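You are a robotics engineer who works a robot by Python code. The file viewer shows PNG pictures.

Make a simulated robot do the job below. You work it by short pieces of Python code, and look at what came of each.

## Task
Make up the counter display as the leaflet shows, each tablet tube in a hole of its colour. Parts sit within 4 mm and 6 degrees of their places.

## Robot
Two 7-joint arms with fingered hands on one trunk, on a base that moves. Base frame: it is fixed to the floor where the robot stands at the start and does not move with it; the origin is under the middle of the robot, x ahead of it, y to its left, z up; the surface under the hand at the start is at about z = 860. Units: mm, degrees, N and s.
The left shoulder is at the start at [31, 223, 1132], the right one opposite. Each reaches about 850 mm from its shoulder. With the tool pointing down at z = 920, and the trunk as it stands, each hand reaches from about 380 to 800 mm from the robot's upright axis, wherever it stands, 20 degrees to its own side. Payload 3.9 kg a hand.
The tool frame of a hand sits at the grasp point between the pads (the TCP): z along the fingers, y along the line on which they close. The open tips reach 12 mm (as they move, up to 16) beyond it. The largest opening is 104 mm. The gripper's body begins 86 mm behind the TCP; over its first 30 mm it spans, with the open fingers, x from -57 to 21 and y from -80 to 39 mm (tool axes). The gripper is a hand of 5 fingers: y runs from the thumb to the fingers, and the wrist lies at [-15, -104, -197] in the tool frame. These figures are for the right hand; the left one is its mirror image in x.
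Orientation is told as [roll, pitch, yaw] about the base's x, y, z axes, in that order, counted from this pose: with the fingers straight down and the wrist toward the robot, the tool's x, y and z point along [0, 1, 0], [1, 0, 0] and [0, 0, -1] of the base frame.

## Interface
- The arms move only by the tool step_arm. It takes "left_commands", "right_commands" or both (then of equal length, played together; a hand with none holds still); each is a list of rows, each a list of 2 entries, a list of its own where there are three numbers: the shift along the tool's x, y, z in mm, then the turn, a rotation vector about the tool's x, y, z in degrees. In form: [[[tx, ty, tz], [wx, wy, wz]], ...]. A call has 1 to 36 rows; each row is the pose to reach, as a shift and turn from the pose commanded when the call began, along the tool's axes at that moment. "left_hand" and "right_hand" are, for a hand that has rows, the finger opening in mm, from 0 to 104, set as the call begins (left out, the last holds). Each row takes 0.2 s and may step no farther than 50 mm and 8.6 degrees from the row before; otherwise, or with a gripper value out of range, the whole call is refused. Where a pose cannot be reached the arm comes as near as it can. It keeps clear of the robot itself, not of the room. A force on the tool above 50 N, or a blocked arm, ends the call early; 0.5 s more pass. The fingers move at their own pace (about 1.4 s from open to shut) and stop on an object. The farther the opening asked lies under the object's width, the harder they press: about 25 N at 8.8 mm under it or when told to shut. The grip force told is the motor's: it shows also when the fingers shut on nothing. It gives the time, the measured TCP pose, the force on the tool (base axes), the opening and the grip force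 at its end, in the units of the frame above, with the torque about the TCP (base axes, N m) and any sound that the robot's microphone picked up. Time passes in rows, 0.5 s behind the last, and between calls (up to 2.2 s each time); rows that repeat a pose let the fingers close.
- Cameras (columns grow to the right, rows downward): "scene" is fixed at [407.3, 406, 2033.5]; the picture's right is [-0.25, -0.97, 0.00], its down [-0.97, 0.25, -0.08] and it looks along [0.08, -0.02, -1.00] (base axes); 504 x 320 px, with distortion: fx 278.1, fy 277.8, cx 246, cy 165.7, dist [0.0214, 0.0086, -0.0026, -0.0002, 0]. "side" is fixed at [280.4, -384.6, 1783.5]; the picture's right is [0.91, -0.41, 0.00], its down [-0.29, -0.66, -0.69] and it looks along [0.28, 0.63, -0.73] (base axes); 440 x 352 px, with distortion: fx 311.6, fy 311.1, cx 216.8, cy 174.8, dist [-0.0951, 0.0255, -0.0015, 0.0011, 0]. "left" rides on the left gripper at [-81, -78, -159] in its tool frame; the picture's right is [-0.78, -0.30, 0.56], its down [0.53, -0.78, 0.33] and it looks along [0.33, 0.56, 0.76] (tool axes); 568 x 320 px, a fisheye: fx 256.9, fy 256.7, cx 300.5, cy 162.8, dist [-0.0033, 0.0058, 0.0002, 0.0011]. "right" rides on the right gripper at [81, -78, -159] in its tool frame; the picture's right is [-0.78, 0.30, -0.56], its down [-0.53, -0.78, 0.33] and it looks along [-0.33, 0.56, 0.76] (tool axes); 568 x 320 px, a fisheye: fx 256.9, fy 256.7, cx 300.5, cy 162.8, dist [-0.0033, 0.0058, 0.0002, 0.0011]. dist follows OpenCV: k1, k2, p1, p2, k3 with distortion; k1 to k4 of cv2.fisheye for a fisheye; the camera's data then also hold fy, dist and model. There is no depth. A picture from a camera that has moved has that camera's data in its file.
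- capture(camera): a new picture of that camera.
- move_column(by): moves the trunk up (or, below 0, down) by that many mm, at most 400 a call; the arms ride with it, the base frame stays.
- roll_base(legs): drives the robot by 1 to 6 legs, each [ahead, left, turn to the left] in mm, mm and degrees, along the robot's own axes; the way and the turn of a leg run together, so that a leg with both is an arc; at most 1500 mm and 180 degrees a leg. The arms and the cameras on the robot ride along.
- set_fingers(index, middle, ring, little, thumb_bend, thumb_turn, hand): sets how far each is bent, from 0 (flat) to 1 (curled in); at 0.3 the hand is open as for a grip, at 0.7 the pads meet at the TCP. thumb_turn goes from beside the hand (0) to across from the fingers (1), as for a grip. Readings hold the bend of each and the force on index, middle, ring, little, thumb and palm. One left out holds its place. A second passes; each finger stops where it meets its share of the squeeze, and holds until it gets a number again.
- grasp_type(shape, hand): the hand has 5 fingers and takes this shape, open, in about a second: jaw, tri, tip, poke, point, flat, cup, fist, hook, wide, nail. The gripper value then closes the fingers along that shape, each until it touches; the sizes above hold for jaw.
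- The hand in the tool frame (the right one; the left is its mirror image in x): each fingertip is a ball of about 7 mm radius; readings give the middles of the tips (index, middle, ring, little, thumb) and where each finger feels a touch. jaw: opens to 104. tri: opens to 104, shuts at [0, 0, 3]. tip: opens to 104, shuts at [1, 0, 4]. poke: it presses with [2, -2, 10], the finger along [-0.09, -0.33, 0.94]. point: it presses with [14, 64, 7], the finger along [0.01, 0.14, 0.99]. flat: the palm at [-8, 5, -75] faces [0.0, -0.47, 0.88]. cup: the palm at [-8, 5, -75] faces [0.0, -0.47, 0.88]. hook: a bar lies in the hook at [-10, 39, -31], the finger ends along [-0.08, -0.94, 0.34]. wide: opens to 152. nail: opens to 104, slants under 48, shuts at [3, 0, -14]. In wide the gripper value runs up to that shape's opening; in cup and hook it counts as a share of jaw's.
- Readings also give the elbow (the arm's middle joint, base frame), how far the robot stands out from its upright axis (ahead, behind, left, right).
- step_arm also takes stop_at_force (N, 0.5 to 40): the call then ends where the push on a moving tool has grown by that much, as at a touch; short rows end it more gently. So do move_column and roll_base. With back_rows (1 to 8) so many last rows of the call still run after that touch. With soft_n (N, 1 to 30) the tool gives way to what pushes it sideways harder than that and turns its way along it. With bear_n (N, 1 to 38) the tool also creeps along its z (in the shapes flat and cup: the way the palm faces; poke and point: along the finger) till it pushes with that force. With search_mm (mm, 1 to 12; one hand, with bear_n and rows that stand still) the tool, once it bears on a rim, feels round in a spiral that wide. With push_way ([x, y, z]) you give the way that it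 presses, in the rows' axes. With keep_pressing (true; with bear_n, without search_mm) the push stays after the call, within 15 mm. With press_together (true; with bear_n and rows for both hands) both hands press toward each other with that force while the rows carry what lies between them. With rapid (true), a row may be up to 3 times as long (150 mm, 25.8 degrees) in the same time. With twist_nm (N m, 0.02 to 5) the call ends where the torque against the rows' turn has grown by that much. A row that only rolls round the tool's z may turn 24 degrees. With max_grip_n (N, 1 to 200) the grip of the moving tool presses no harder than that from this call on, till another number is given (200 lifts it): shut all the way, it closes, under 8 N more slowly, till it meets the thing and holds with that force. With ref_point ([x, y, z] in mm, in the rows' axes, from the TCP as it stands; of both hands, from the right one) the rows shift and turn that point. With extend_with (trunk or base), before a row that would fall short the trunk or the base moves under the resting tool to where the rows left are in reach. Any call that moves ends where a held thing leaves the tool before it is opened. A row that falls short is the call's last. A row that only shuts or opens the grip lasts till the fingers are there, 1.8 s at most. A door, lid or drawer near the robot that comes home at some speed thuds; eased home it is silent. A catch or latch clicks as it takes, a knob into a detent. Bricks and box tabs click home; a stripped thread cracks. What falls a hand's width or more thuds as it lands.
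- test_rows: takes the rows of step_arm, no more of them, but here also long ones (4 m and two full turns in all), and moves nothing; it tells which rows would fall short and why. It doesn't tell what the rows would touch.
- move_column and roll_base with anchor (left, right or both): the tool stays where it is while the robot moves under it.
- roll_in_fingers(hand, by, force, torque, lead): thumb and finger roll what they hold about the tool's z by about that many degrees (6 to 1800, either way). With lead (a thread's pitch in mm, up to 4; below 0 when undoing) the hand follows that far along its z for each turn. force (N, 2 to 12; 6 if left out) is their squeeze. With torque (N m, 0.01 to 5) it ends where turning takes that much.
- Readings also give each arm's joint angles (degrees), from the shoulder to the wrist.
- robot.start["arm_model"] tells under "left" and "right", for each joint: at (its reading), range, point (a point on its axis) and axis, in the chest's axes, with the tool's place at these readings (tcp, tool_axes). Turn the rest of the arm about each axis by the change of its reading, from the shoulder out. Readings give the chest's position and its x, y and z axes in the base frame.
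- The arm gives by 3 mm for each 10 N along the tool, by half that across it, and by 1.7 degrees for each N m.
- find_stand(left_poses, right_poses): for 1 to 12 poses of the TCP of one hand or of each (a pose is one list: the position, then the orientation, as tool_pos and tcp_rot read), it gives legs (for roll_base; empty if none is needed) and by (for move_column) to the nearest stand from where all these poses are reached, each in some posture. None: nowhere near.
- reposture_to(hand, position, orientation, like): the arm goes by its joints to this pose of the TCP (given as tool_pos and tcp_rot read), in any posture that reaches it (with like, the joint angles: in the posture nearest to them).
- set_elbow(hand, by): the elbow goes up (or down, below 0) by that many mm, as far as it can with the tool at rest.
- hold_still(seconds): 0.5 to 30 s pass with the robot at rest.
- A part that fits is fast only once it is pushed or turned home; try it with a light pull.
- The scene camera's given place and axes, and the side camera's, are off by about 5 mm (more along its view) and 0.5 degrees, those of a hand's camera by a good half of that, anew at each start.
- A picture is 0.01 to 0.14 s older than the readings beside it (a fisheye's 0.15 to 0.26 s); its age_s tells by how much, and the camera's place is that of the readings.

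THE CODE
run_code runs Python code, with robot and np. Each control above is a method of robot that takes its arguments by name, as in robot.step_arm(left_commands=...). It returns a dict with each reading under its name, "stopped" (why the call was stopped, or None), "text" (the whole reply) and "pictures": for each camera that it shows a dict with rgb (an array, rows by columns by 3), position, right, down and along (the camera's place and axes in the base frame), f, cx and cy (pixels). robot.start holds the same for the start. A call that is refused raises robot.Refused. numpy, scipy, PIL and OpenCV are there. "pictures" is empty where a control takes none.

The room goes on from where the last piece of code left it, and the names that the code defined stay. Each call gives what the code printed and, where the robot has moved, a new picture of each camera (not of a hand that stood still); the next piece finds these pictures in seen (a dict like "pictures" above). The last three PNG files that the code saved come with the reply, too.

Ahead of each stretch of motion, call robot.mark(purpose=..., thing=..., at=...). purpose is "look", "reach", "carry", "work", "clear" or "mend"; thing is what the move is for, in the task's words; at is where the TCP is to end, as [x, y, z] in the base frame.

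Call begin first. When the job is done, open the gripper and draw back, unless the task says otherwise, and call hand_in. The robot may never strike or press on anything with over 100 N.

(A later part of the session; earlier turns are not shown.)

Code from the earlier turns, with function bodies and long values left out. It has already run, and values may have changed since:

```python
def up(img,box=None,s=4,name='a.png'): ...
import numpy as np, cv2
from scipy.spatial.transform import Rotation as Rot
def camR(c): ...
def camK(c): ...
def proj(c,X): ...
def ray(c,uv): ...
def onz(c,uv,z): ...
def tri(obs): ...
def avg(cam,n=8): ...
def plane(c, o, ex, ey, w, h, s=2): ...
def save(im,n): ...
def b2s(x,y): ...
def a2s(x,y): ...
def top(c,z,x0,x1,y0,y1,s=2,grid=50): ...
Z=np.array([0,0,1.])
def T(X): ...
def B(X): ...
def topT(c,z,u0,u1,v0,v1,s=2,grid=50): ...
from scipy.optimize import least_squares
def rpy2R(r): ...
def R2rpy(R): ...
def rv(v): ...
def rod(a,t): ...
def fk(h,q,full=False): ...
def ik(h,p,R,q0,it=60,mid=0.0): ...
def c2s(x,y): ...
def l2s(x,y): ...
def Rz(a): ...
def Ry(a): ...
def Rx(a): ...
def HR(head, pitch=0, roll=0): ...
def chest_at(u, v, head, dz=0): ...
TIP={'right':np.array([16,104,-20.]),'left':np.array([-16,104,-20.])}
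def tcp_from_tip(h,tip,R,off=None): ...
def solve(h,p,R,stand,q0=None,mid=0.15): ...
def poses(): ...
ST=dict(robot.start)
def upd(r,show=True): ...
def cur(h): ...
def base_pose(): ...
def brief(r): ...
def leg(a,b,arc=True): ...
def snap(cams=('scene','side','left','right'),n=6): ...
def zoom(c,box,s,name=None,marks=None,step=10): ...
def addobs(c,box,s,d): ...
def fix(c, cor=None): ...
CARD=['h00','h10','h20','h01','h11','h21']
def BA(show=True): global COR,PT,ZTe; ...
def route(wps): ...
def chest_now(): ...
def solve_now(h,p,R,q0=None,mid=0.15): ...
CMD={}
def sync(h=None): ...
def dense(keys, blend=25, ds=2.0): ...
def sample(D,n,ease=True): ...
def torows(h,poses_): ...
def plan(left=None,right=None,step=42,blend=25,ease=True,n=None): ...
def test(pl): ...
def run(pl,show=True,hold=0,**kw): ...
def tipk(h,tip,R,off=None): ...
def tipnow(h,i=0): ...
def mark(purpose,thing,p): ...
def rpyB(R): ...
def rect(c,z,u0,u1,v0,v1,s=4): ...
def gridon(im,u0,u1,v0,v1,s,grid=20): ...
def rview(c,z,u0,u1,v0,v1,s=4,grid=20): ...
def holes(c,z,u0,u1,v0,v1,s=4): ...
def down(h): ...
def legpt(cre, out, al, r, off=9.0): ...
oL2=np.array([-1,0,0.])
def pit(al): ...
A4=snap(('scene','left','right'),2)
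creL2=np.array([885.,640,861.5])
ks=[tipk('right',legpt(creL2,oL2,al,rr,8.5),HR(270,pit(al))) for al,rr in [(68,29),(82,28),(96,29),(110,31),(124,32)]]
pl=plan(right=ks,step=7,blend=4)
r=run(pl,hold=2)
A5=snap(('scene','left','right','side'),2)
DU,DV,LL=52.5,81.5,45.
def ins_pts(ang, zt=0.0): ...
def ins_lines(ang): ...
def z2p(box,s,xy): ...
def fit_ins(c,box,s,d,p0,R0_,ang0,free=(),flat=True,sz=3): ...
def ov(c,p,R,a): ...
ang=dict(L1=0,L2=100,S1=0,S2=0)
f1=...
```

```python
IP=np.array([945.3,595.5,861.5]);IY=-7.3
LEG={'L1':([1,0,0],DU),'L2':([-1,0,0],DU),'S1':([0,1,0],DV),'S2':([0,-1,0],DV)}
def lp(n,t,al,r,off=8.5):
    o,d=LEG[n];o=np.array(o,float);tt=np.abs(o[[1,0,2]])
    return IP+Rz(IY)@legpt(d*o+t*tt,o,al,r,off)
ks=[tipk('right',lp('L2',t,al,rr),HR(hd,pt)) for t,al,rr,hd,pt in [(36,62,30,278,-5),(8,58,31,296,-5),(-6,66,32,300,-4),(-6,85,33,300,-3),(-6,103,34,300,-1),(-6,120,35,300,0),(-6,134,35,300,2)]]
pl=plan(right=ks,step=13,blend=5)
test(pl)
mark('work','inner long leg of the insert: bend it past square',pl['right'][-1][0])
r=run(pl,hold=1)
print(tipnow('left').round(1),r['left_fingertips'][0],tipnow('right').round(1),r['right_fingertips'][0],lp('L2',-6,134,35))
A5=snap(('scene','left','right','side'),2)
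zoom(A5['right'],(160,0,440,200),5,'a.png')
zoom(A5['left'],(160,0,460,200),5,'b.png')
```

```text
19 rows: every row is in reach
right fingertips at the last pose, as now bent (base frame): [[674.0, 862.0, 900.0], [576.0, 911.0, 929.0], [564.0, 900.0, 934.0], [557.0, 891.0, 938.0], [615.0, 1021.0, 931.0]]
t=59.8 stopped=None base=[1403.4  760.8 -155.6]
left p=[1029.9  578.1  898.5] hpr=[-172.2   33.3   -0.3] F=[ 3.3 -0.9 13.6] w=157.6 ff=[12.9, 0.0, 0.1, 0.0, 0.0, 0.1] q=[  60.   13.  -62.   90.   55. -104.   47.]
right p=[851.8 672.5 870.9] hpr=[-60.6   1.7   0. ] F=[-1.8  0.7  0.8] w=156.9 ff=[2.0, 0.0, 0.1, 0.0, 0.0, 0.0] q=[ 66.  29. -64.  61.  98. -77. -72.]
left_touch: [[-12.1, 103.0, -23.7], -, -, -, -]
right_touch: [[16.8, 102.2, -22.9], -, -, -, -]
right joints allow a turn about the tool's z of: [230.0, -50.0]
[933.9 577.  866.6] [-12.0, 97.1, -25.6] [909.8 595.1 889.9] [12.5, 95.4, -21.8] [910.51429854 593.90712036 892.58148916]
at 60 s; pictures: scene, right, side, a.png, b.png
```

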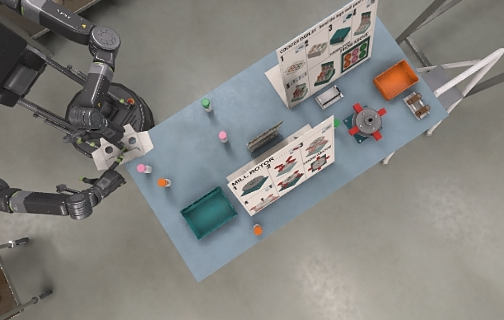

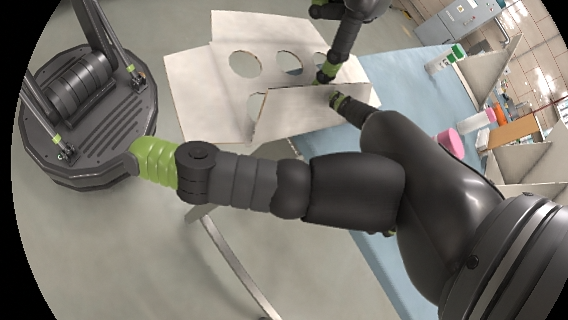

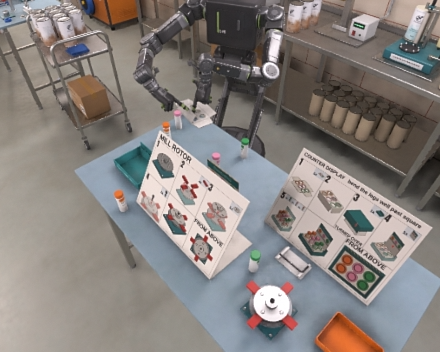

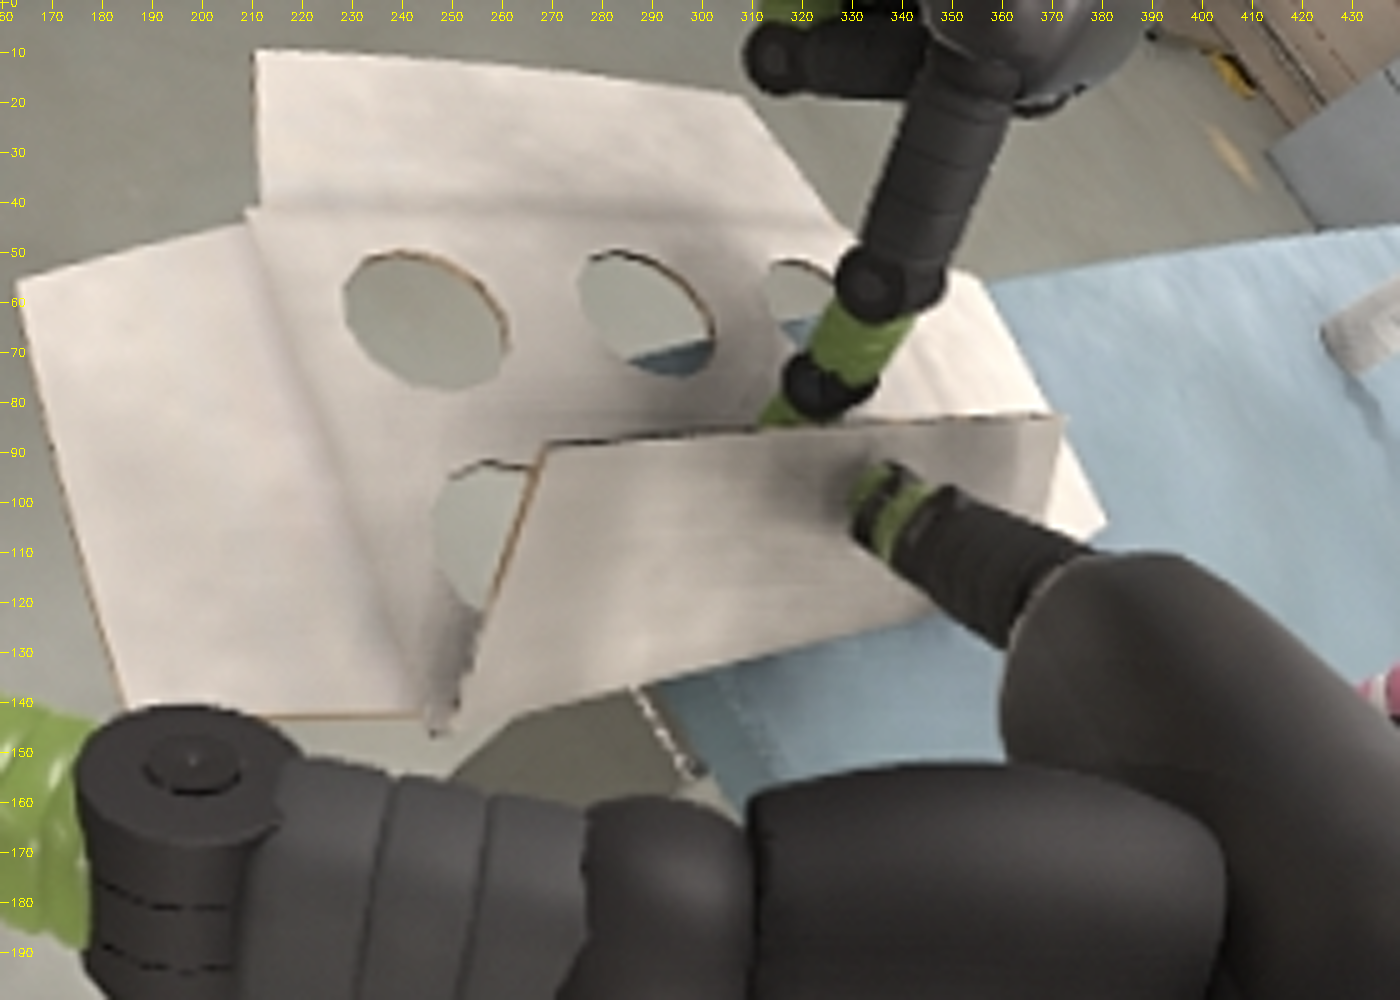

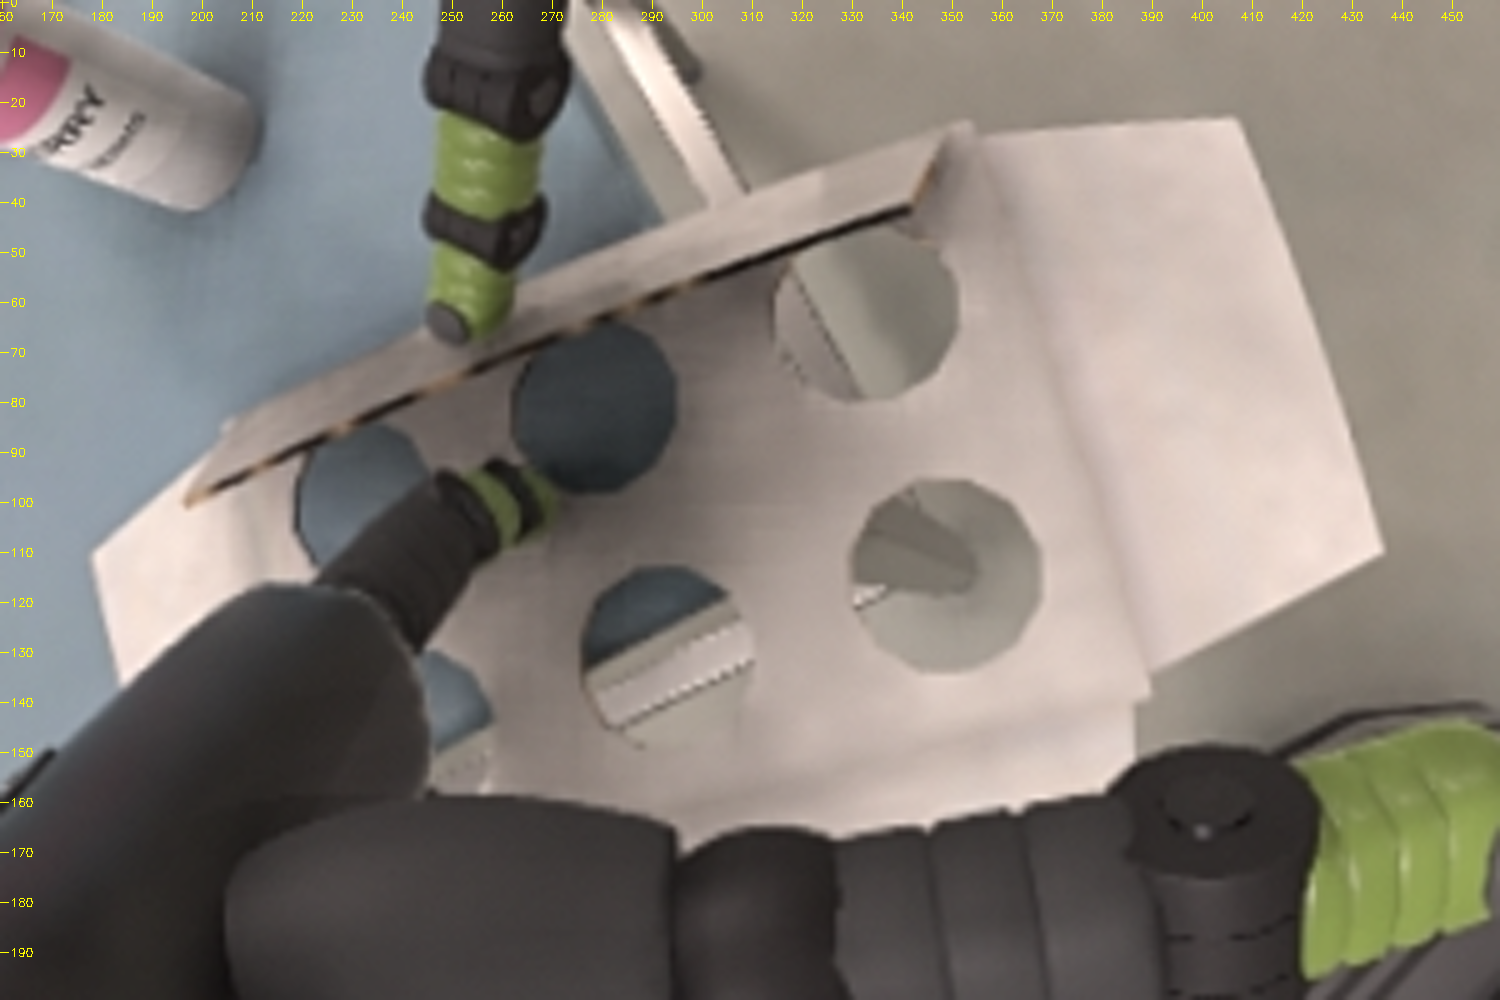

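```python
ang=dict(L1=0,L2=120,S1=0,S2=0)
f1=fit_ins(A5['right'],(160,0),5,dict(h00=(426,320),h10=(646,313),L2m=(1060,416),L2p=(545,445),S2m=(1106,522),S1p=(19,284),L1p=(256,49),L1m=(743,95)),IP,Rz(IY),ang,('L2',))
f2=fit_ins(A5['left'],(160,0),5,dict(h00=(945,575),h10=(667,657),h11=(594,406),L2m=(187,503),L2p=(912,211),S1p=(1385,549),S1m=(1238,117),S2m=(91,553)),IP,Rz(IY),ang,('L2',))
IP=np.r_[(f1[0][:2]+f2[0][:2])/2,861.5];IY=Rot.from_matrix(f1[1]).as_euler('ZYX',degrees=True)[0]
ks=[tipk('right',lp('L2',t,al,rr,off),HR(hd,pt)) for t,al,rr,off,hd,pt in [(-6,105,34,8.5,300,0),(-4,85,34,9,299,-2),(2,72,34,12,297,-3)]]
pl=plan(right=ks,step=13,blend=5)
mark('clear','inner long leg of the insert',pl['right'][-1][0])
r=run(pl,hold=1)
A6=snap(('left','right'),2)
zoom(A6['right'],(160,0,440,200),5,'a.png')
zoom(A6['left'],(160,0,460,200),5,'b.png')
```

```text
right p [948.  589.2 862.6] ypr [-10.7  -0.3  -0. ] {'L1': 0.0, 'L2': 126.7, 'S1': 0.0, 'S2': 0.0} rms 0.34
left p [948.6 591.1 860. ] ypr [-10.9   0.1  -0.1] {'L1': 0.0, 'L2': 125.6, 'S1': 0.0, 'S2': 0.0} rms 0.26
t=62.1 stopped=None base=[1403.2  760.9 -155.6]
left p=[1028.9  579.8  897.4] hpr=[-172.2   33.8   -0.2] F=[-1.6  0.3  9. ] w=160.7 ff=[9.7, 0.1, 0.0, 0.0, 0.0, 0.1] q=[  60.   13.  -62.   89.   55. -104.   46.]
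right p=[820.2 687.1 865.8] hpr=[-63.3  -5.1  -0.2] F=[-3.   1.7  8.2] w=164.5 ff=[8.4, 0.0, 0.0, 0.1, 0.1, 0.1] q=[ 65.  28. -60.  50. 103. -78. -81.]
left_touch: [[-11.8, 104.8, -27.0], -, -, -, -]
right_touch: [[4.8, 105.7, -27.4], -, -, -, -]
right joints allow a turn about the tool's z of: [220.0, -30.0]
at 62 s; pictures: scene, right, side, a.png, b.png
```

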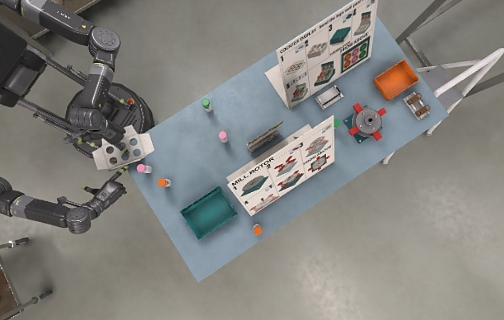

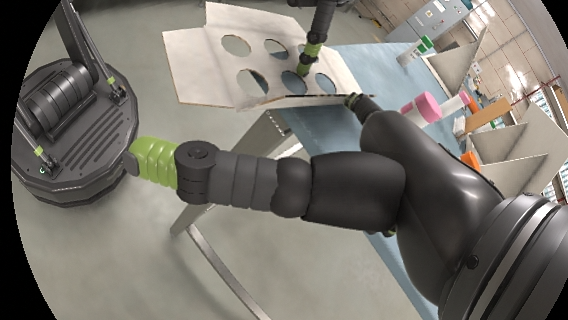

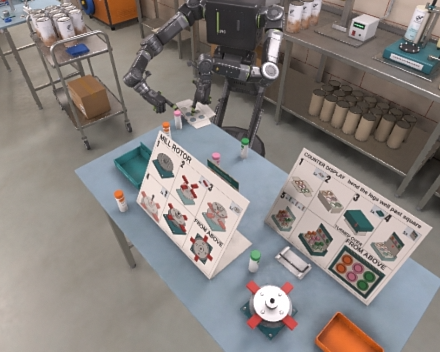

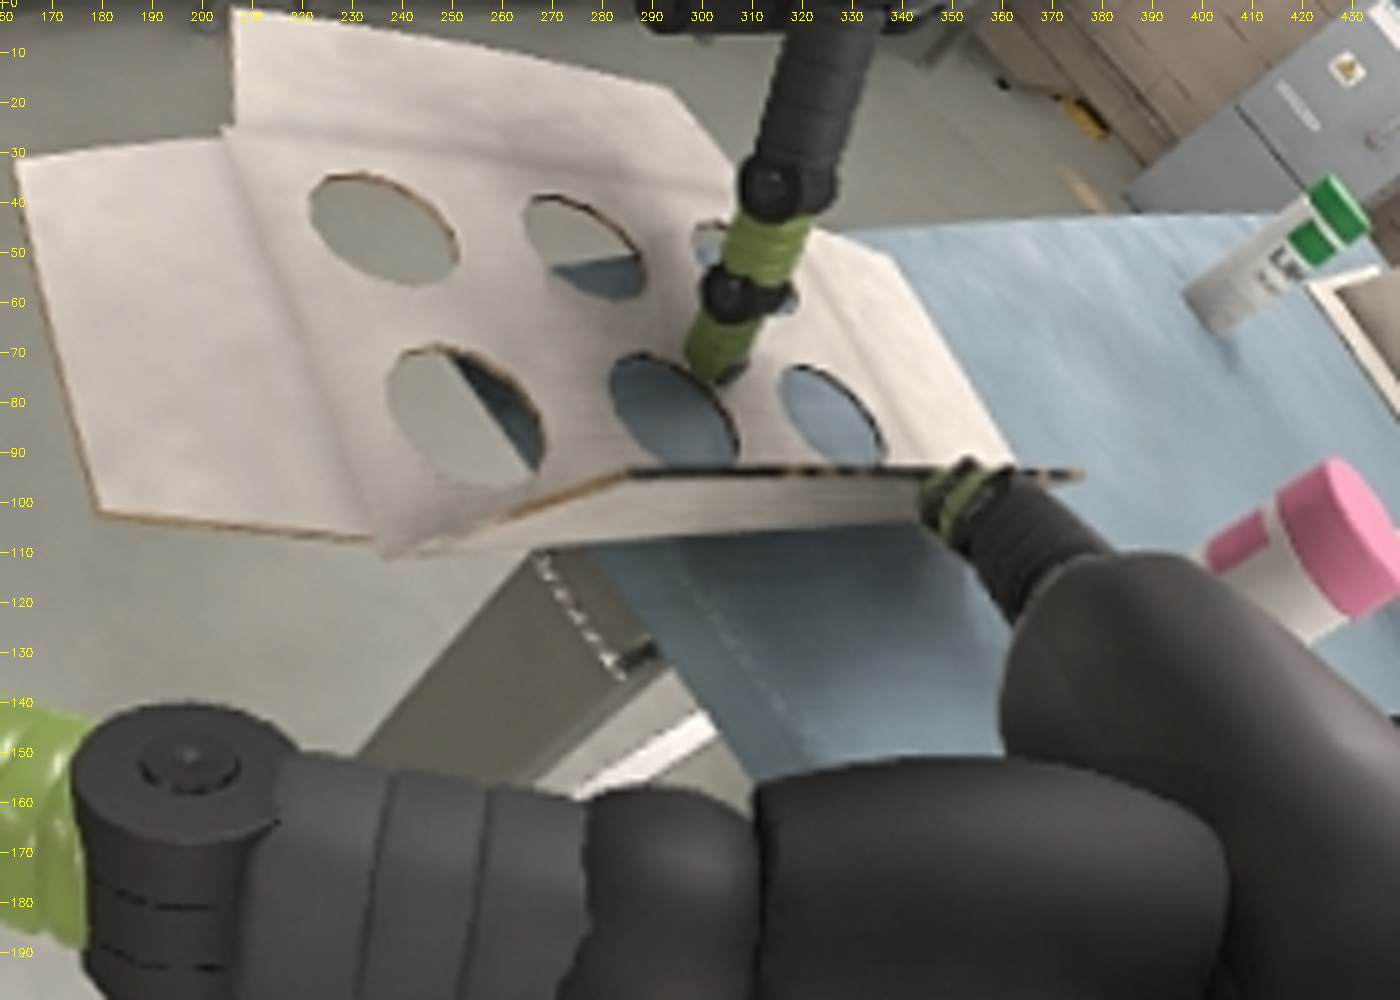

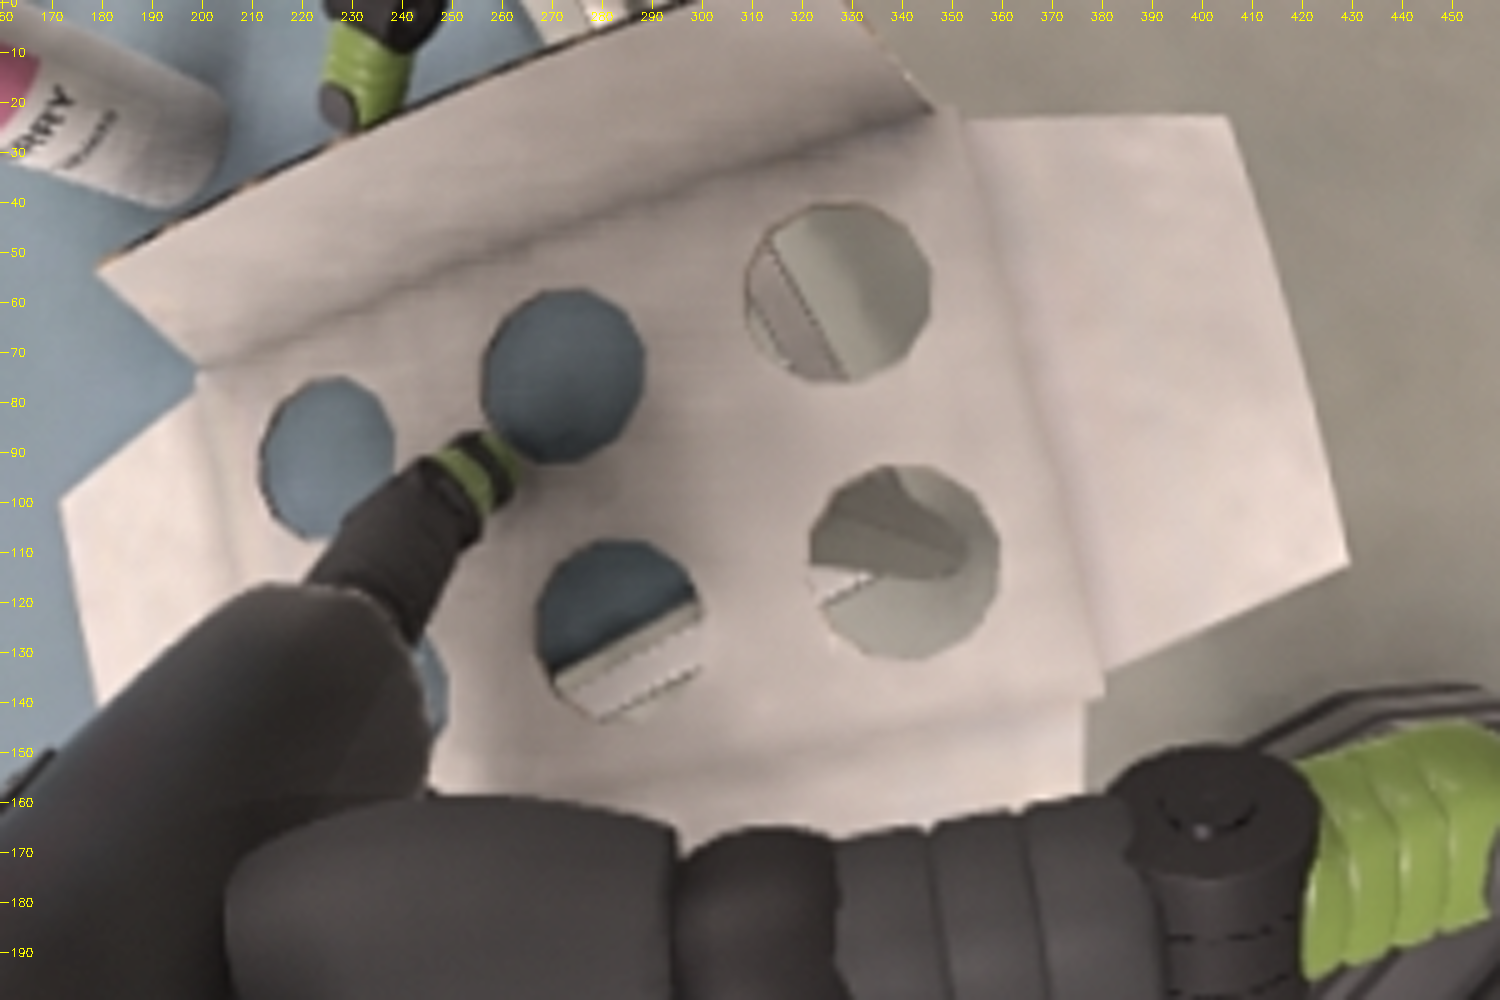

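```python
ang=dict(L1=0,L2=80,S1=0,S2=0)
f1=fit_ins(A6['right'],(160,0),5,dict(h00=(384,229),h10=(585,246),h01=(466,416),h11=(674,411),L2m=(1082,472),L2p=(627,470),S1p=(18,162),S1m=(100,512),L1p=(232,5),L1m=(668,88),S2p=(889,255)),IP,Rz(IY),ang,('L2',))
f2=fit_ins(A6['left'],(160,0),5,dict(h00=(905,562),h10=(618,631),h11=(563,375),h01=(838,292),L2m=(97,270),S1p=(1350,564),S1m=(1228,116),S2m=(59,501)),IP,Rz(IY),ang,('L2',))
p,R=cur('right');print(ST['right_fingertips'][0],ST['right_bend'])
for nm,x in [('tip',ST['right_fingertips'][0]),('touch',[4.8,105.7,-27.4])]:
    X=p+R@np.array(x);l=f1[1].T@(X-f1[0]);d=np.array([-l[0]-DU,l[2]]);print(nm,X.round(1),l.round(1),'r',np.hypot(*d).round(1),'al',np.degrees(np.arctan2(d[1],d[0])).round(1))
zoom(A6['right'],(320,70,380,130),14,'a.png',[proj(fix(A6['right']),p+R@np.array([4.8,105.7,-27.4])),proj(fix(A6['right']),tipnow('right'))])
zoom(A6['left'],(205,0,265,50),14,'b.png')
```

```text
right p [939.2 587.8 864.1] ypr [-14.8  -0.4   0. ] {'L1': 0.0, 'L2': 70.7, 'S1': 0.0, 'S2': 0.0} rms 0.34
left p [939.9 588.8 861.7] ypr [-14.4   0.   -0.4] {'L1': 0.0, 'L2': 76.8, 'S1': 0.0, 'S2': 0.0} rms 0.21
[1.7, 98.3, -27.9] [0.0, 1.0, 1.0, 1.0, 0.16, 0.2]
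tip [864.8 602.7 902.3] [-75.5  -4.5  38.8] r 45.1 al 59.3
touch [870.9 597.5 902.5] [-68.3  -8.   38.9] r 42.0 al 67.9
at 62 s; pictures: a.png, b.png
```

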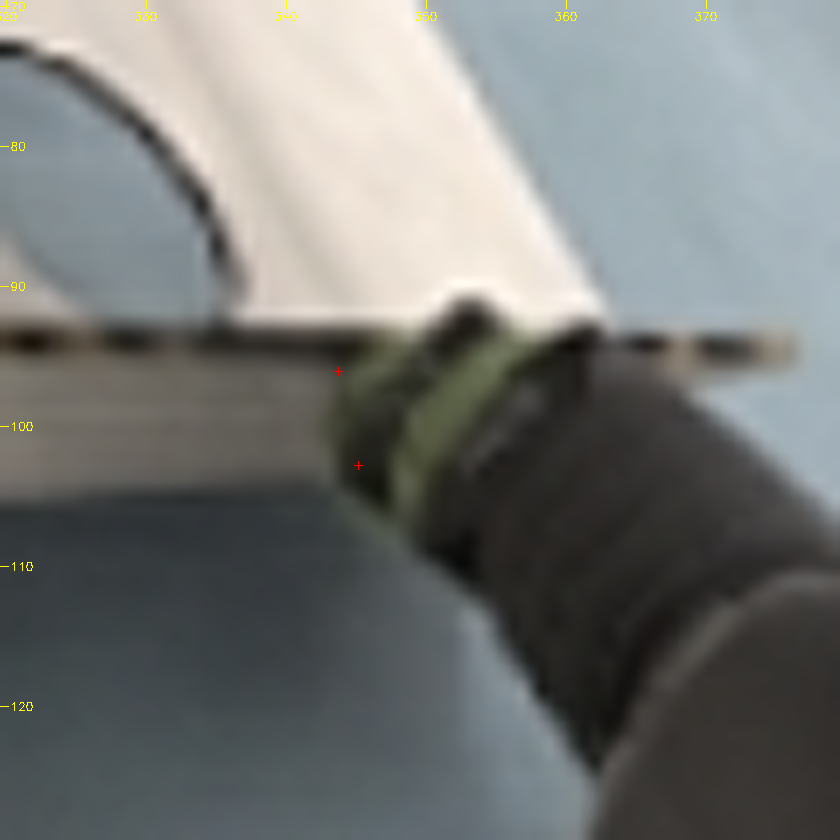

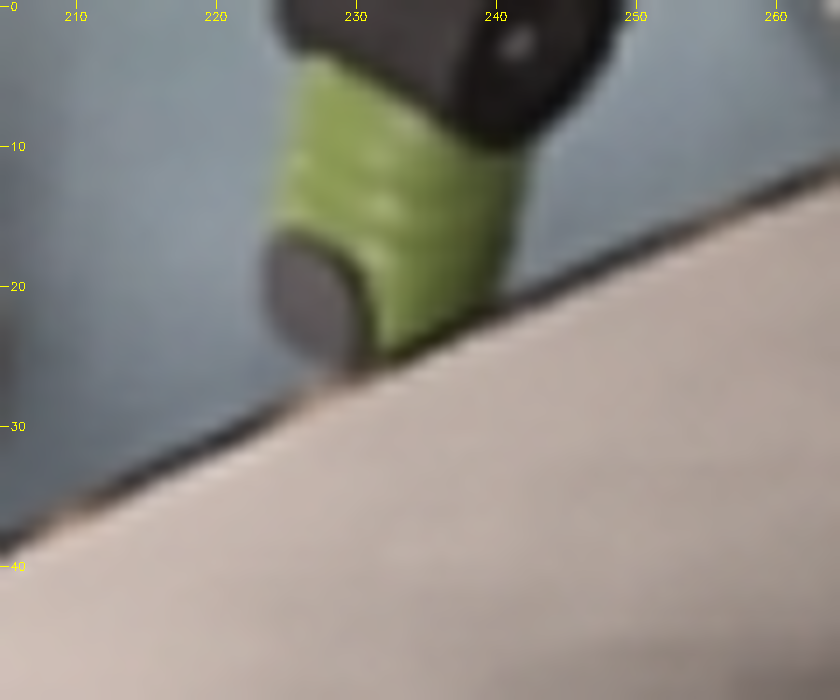

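```python
p0,Rr=CMD['right']
pl=plan(right=[(p0+[0,0,22],Rr),(p0+[-16,10,24],Rr)],step=12,blend=4)
mark('mend','inner long leg of the insert: free the nail',pl['right'][-1][0])
r=run(pl,hold=1)
print(tipnow('left').round(1),tipnow('right').round(1))
A6=snap(('left','right'),2)
zoom(A6['right'],(160,0,440,200),5,'a.png')
zoom(A6['left'],(160,0,460,200),5,'b.png')
```

```text
t=64.2 stopped=None base=[1403.4  760.8 -155.6]
left p=[1028.3  579.1  897.9] hpr=[-172.5   33.3   -0.4] F=[ 0.5  0.2 13.1] w=157.6 ff=[12.4, 0.1, 0.1, 0.1, 0.0, 0.0] q=[  60.   13.  -62.   90.   55. -104.   46.]
right p=[804.9 694.8 883.9] hpr=[-63.2  -3.1   0. ] F=[-0.3 -0.1  0.3] w=157.8 ff=[0.0, 0.0, 0.0, 0.1, 0.1, 0.0] q=[ 68.  27. -60.  47. 102. -81. -81.]
left_touch: [[-11.7, 102.3, -22.8], -, -, -, -]
right joints allow a turn about the tool's z of: [220.0, -20.0]
[933.8 578.8 865.7] [857.  616.  913.3]
at 64 s; pictures: scene, right, side, a.png, b.png
```

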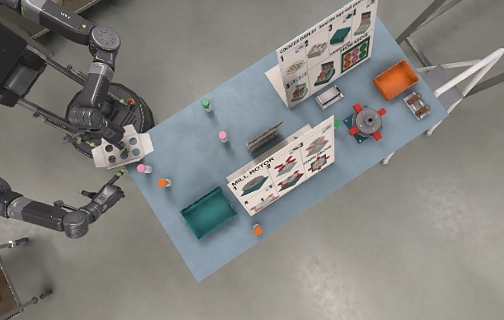

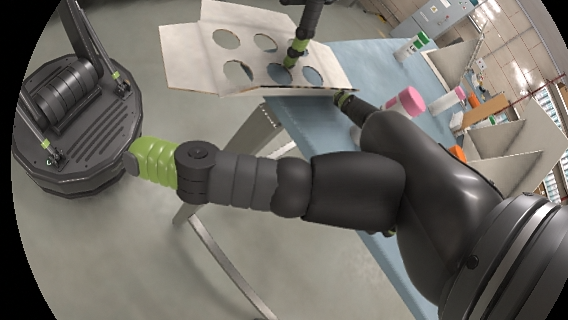

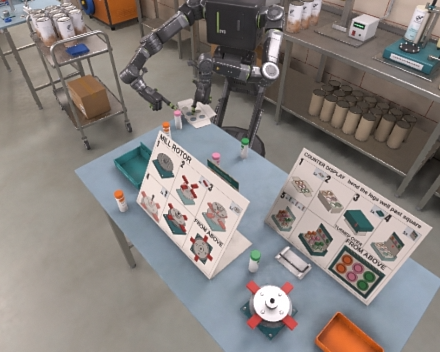

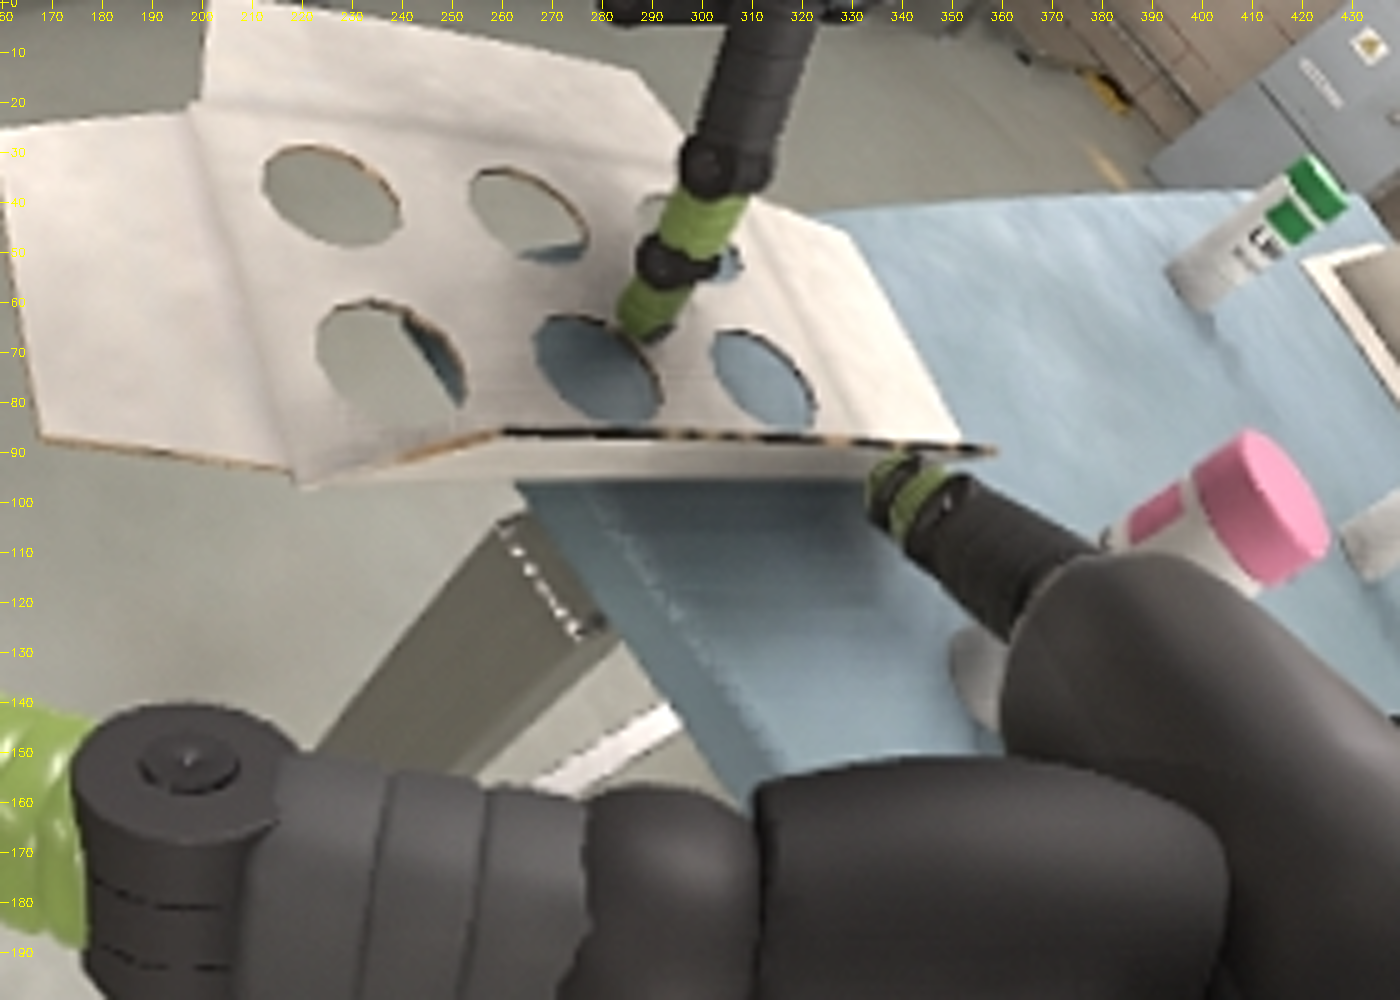

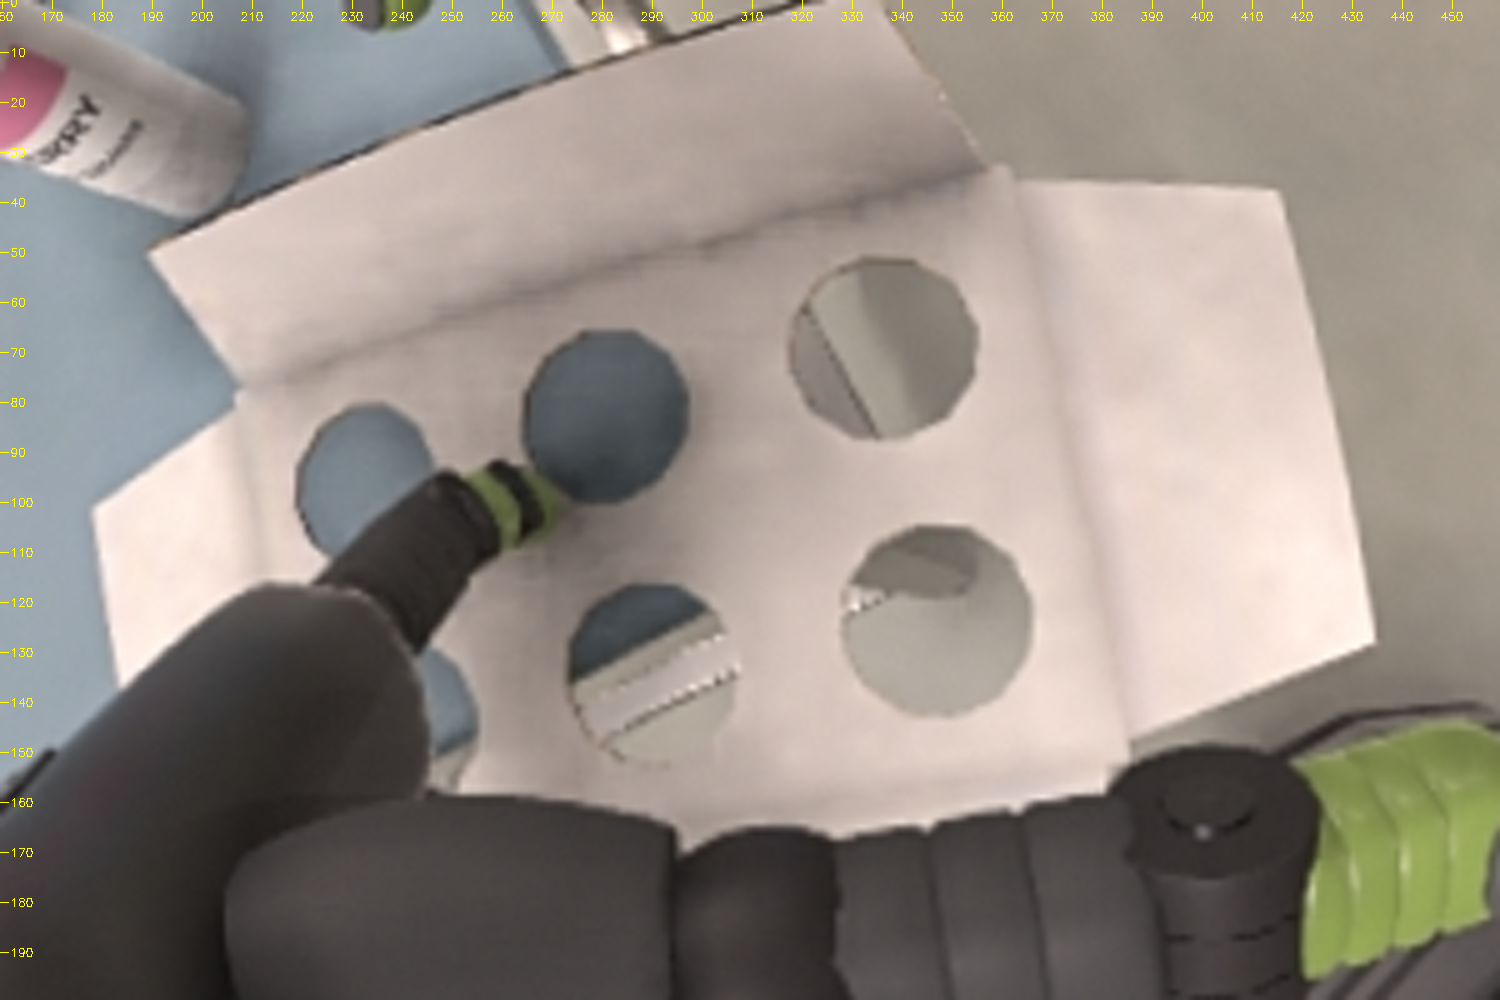

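```python
ang=dict(L1=0,L2=70,S1=0,S2=0)
f1=fit_ins(A6['right'],(160,0),5,dict(h00=(332,195),h10=(529,215),h01=(391,360),h11=(598,368),h21=(765,378),L2m=(997,451),L2p=(503,431),S1m=(41,435),L1m=(634,68),S2p=(851,232)),IP,Rz(IY),ang,('L2',))
f2=fit_ins(A6['left'],(160,0),5,dict(h00=(937,621),h10=(653,676),h11=(605,415),h01=(883,348),L2m=(147,254),S1p=(1377,643),S1m=(1281,190),S2m=(92,510)),IP,Rz(IY),ang,('L2',))
print(f2[1].T@(tipnow('left')-f2[0]))
for i in range(3):
    c=robot.capture(camera='left')['pictures']['left']; print(c['position'],c['age_s'])
```

```text
right p [947.5 589.5 862.5] ypr [-16.6  -0.    0.1] {'L1': 0.0, 'L2': 64.4, 'S1': 0.0, 'S2': 0.0} rms 0.29
left p [950.4 590.9 860.9] ypr [-16.6   0.2  -0.2] {'L1': 0.0, 'L2': 66.1, 'S1': 0.0, 'S2': 0.0} rms 0.18
[-12.45039161 -16.39689131   4.81031583]
[ 729.4  945.9 1076.1] 0.226
[ 729.4  945.9 1076.1] 0.226
[ 729.4  945.9 1076.1] 0.226
at 64 s; pictures: none, as the robot has not moved
```

```python
IP=np.array([949,590.2,861.5]);IY=-16.6
p0,Rr=CMD['left']; d=IP+Rz(IY)@np.array([0,-25,0])-tipnow('left'); d[2]=0; print(d)
pl={'left':[(p0+x,Rr) for x in [Z*6,Z*12+d*.15,Z*13+d*.6,Z*10+d,Z*5+d,Z*2+d,Z*1+d,Z*1+d]]}
mark('mend','insert: hold the deck at its centre web',pl['left'][-1][0])
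r=run(pl)
print(tipnow('left').round(1),r['left_fingertips'][0])
A6=snap(('left','right'),2)
def autoholes(c,p,R,names=CARD,s=4):
    # hole centres by the dark/colour contrast against the white card
    pass
zoom(A6['left'],(160,0,460,200),5,'b.png',ov(A6['left'],IP,Rz(IY),dict(L1=0,L2=65,S1=0,S2=0)))
```

```text
[  8.02436163 -12.50818916   0.        ]
t=66.2 stopped=None base=[1403.3  760.8 -155.6]
left p=[1038.2  565.2  900.5] hpr=[-172.2   33.6   -0.3] F=[-3.1  0.4  8. ] w=157.9 ff=[8.4, 0.1, 0.0, 0.0, 0.1, 0.0] q=[  63.   17.  -67.   91.   61. -101.   49.]
right p=[804.5 694.7 883.7] hpr=[-63.2  -3.1   0. ] F=[0.5 1.  0. ] w=158.7 ff=[0.1, 0.0, 0.1, 0.0, 0.1, 0.0] q=[ 67.  27. -60.  48. 102. -81. -81.]
left_touch: [[-12.0, 101.3, -23.1], -, -, -, -]
left joints allow a turn about the tool's z of: [110.0, -100.0]
[942.6 564.  868.1] [-11.9, 97.0, -25.5]
at 66 s; pictures: scene, left, side, b.png
```

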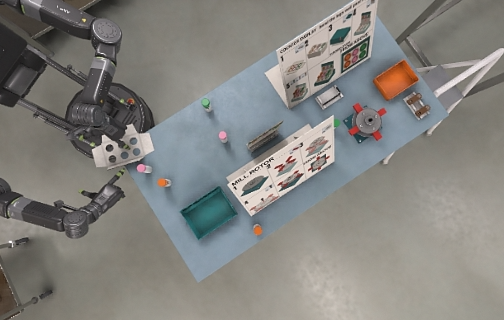

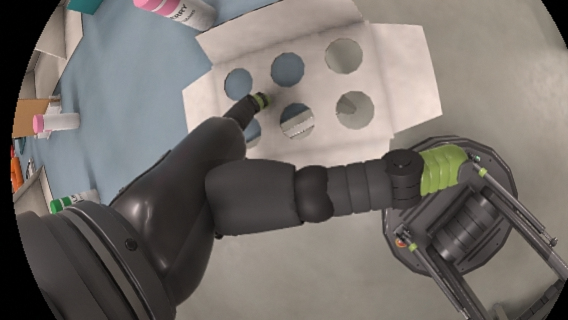

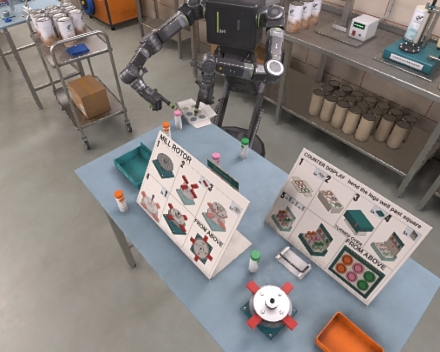

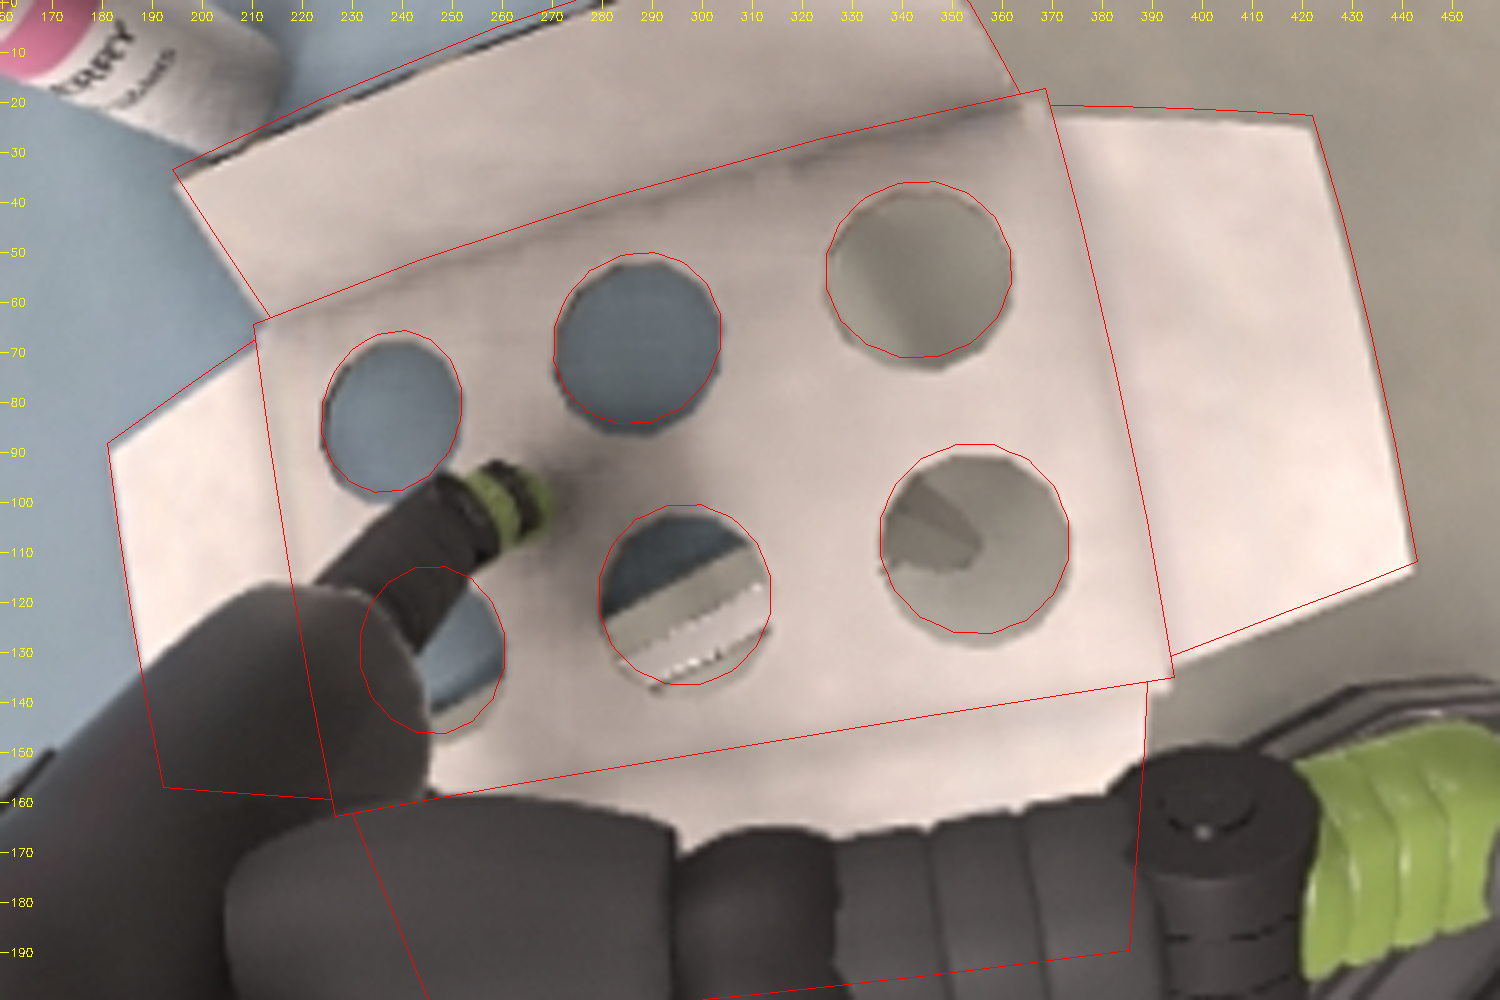

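```python
IP=np.array([950,590.,861.5])
seq=[(-5,50,32,22,296,-3),(-27,58,30,13,295,-3),(-29,75,30,8.5,295,-3),(-29,95,31,8.5,295,-2),(-29,118,32,8.5,295,-1),(-29,138,34,8.5,295,0),(-29,153,36,8.5,295,0)]
ks=[tipk('right',lp('L2',t,al,rr,off),HR(hd,pt)) for t,al,rr,off,hd,pt in seq]
print([ (k[0]+k[1]@TIP['right']).round() for k in ks])
pl=plan(right=ks,step=11,blend=4)
test(pl)
mark('work','inner long leg of the insert: bend it past square',pl['right'][-1][0])
r=run(pl,hold=1)
print(tipnow('left').round(1),r['left_fingertips'][0],tipnow('right').round(1),r['right_fingertips'][0])
A7=snap(('left','right'),2)
zoom(A7['right'],(160,0,440,200),5,'a.png')
zoom(A7['left'],(160,0,460,200),5,'b.png')
```

```text
[array([862., 611., 872.]), array([866., 587., 880.]), array([876., 582., 888.]), array([886., 579., 893.]), array([899., 575., 894.]), array([910., 572., 891.]), array([918., 569., 885.])]
14 rows: every row is in reach
right fingertips at the last pose, as now bent (base frame): [[682.0, 838.0, 886.0], [595.0, 899.0, 919.0], [582.0, 889.0, 924.0], [574.0, 881.0, 928.0], [644.0, 1005.0, 918.0]]
t=69.7 stopped=None base=[1403.4  760.8 -155.6]
left p=[1039.   565.6  896.5] hpr=[-172.1   34.5   -0.2] F=[2.3 1.  6.3] w=161.8 ff=[6.0, 0.0, 0.0, 0.0, 0.0, 0.1] q=[  64.   17.  -68.   91.   62. -100.   49.]
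right p=[868.7 652.8 859.8] hpr=[-65.   -0.1  -0.1] F=[-1.1 -0.2 -0.5] w=158.4 ff=[0.0, 0.1, 0.1, 0.0, 0.0, 0.0] q=[ 63.  29. -65.  66.  96. -71. -65.]
left_touch: [[-13.1, 106.3, -29.7], -, -, -, -]
right joints allow a turn about the tool's z of: [230.0, -50.0]
[934.  564.1 865.7] [-13.0, 103.3, -33.6] [919.  570.2 884.3] [10.7, 96.1, -24.4]
at 70 s; pictures: scene, right, left, side, a.png, b.png
```

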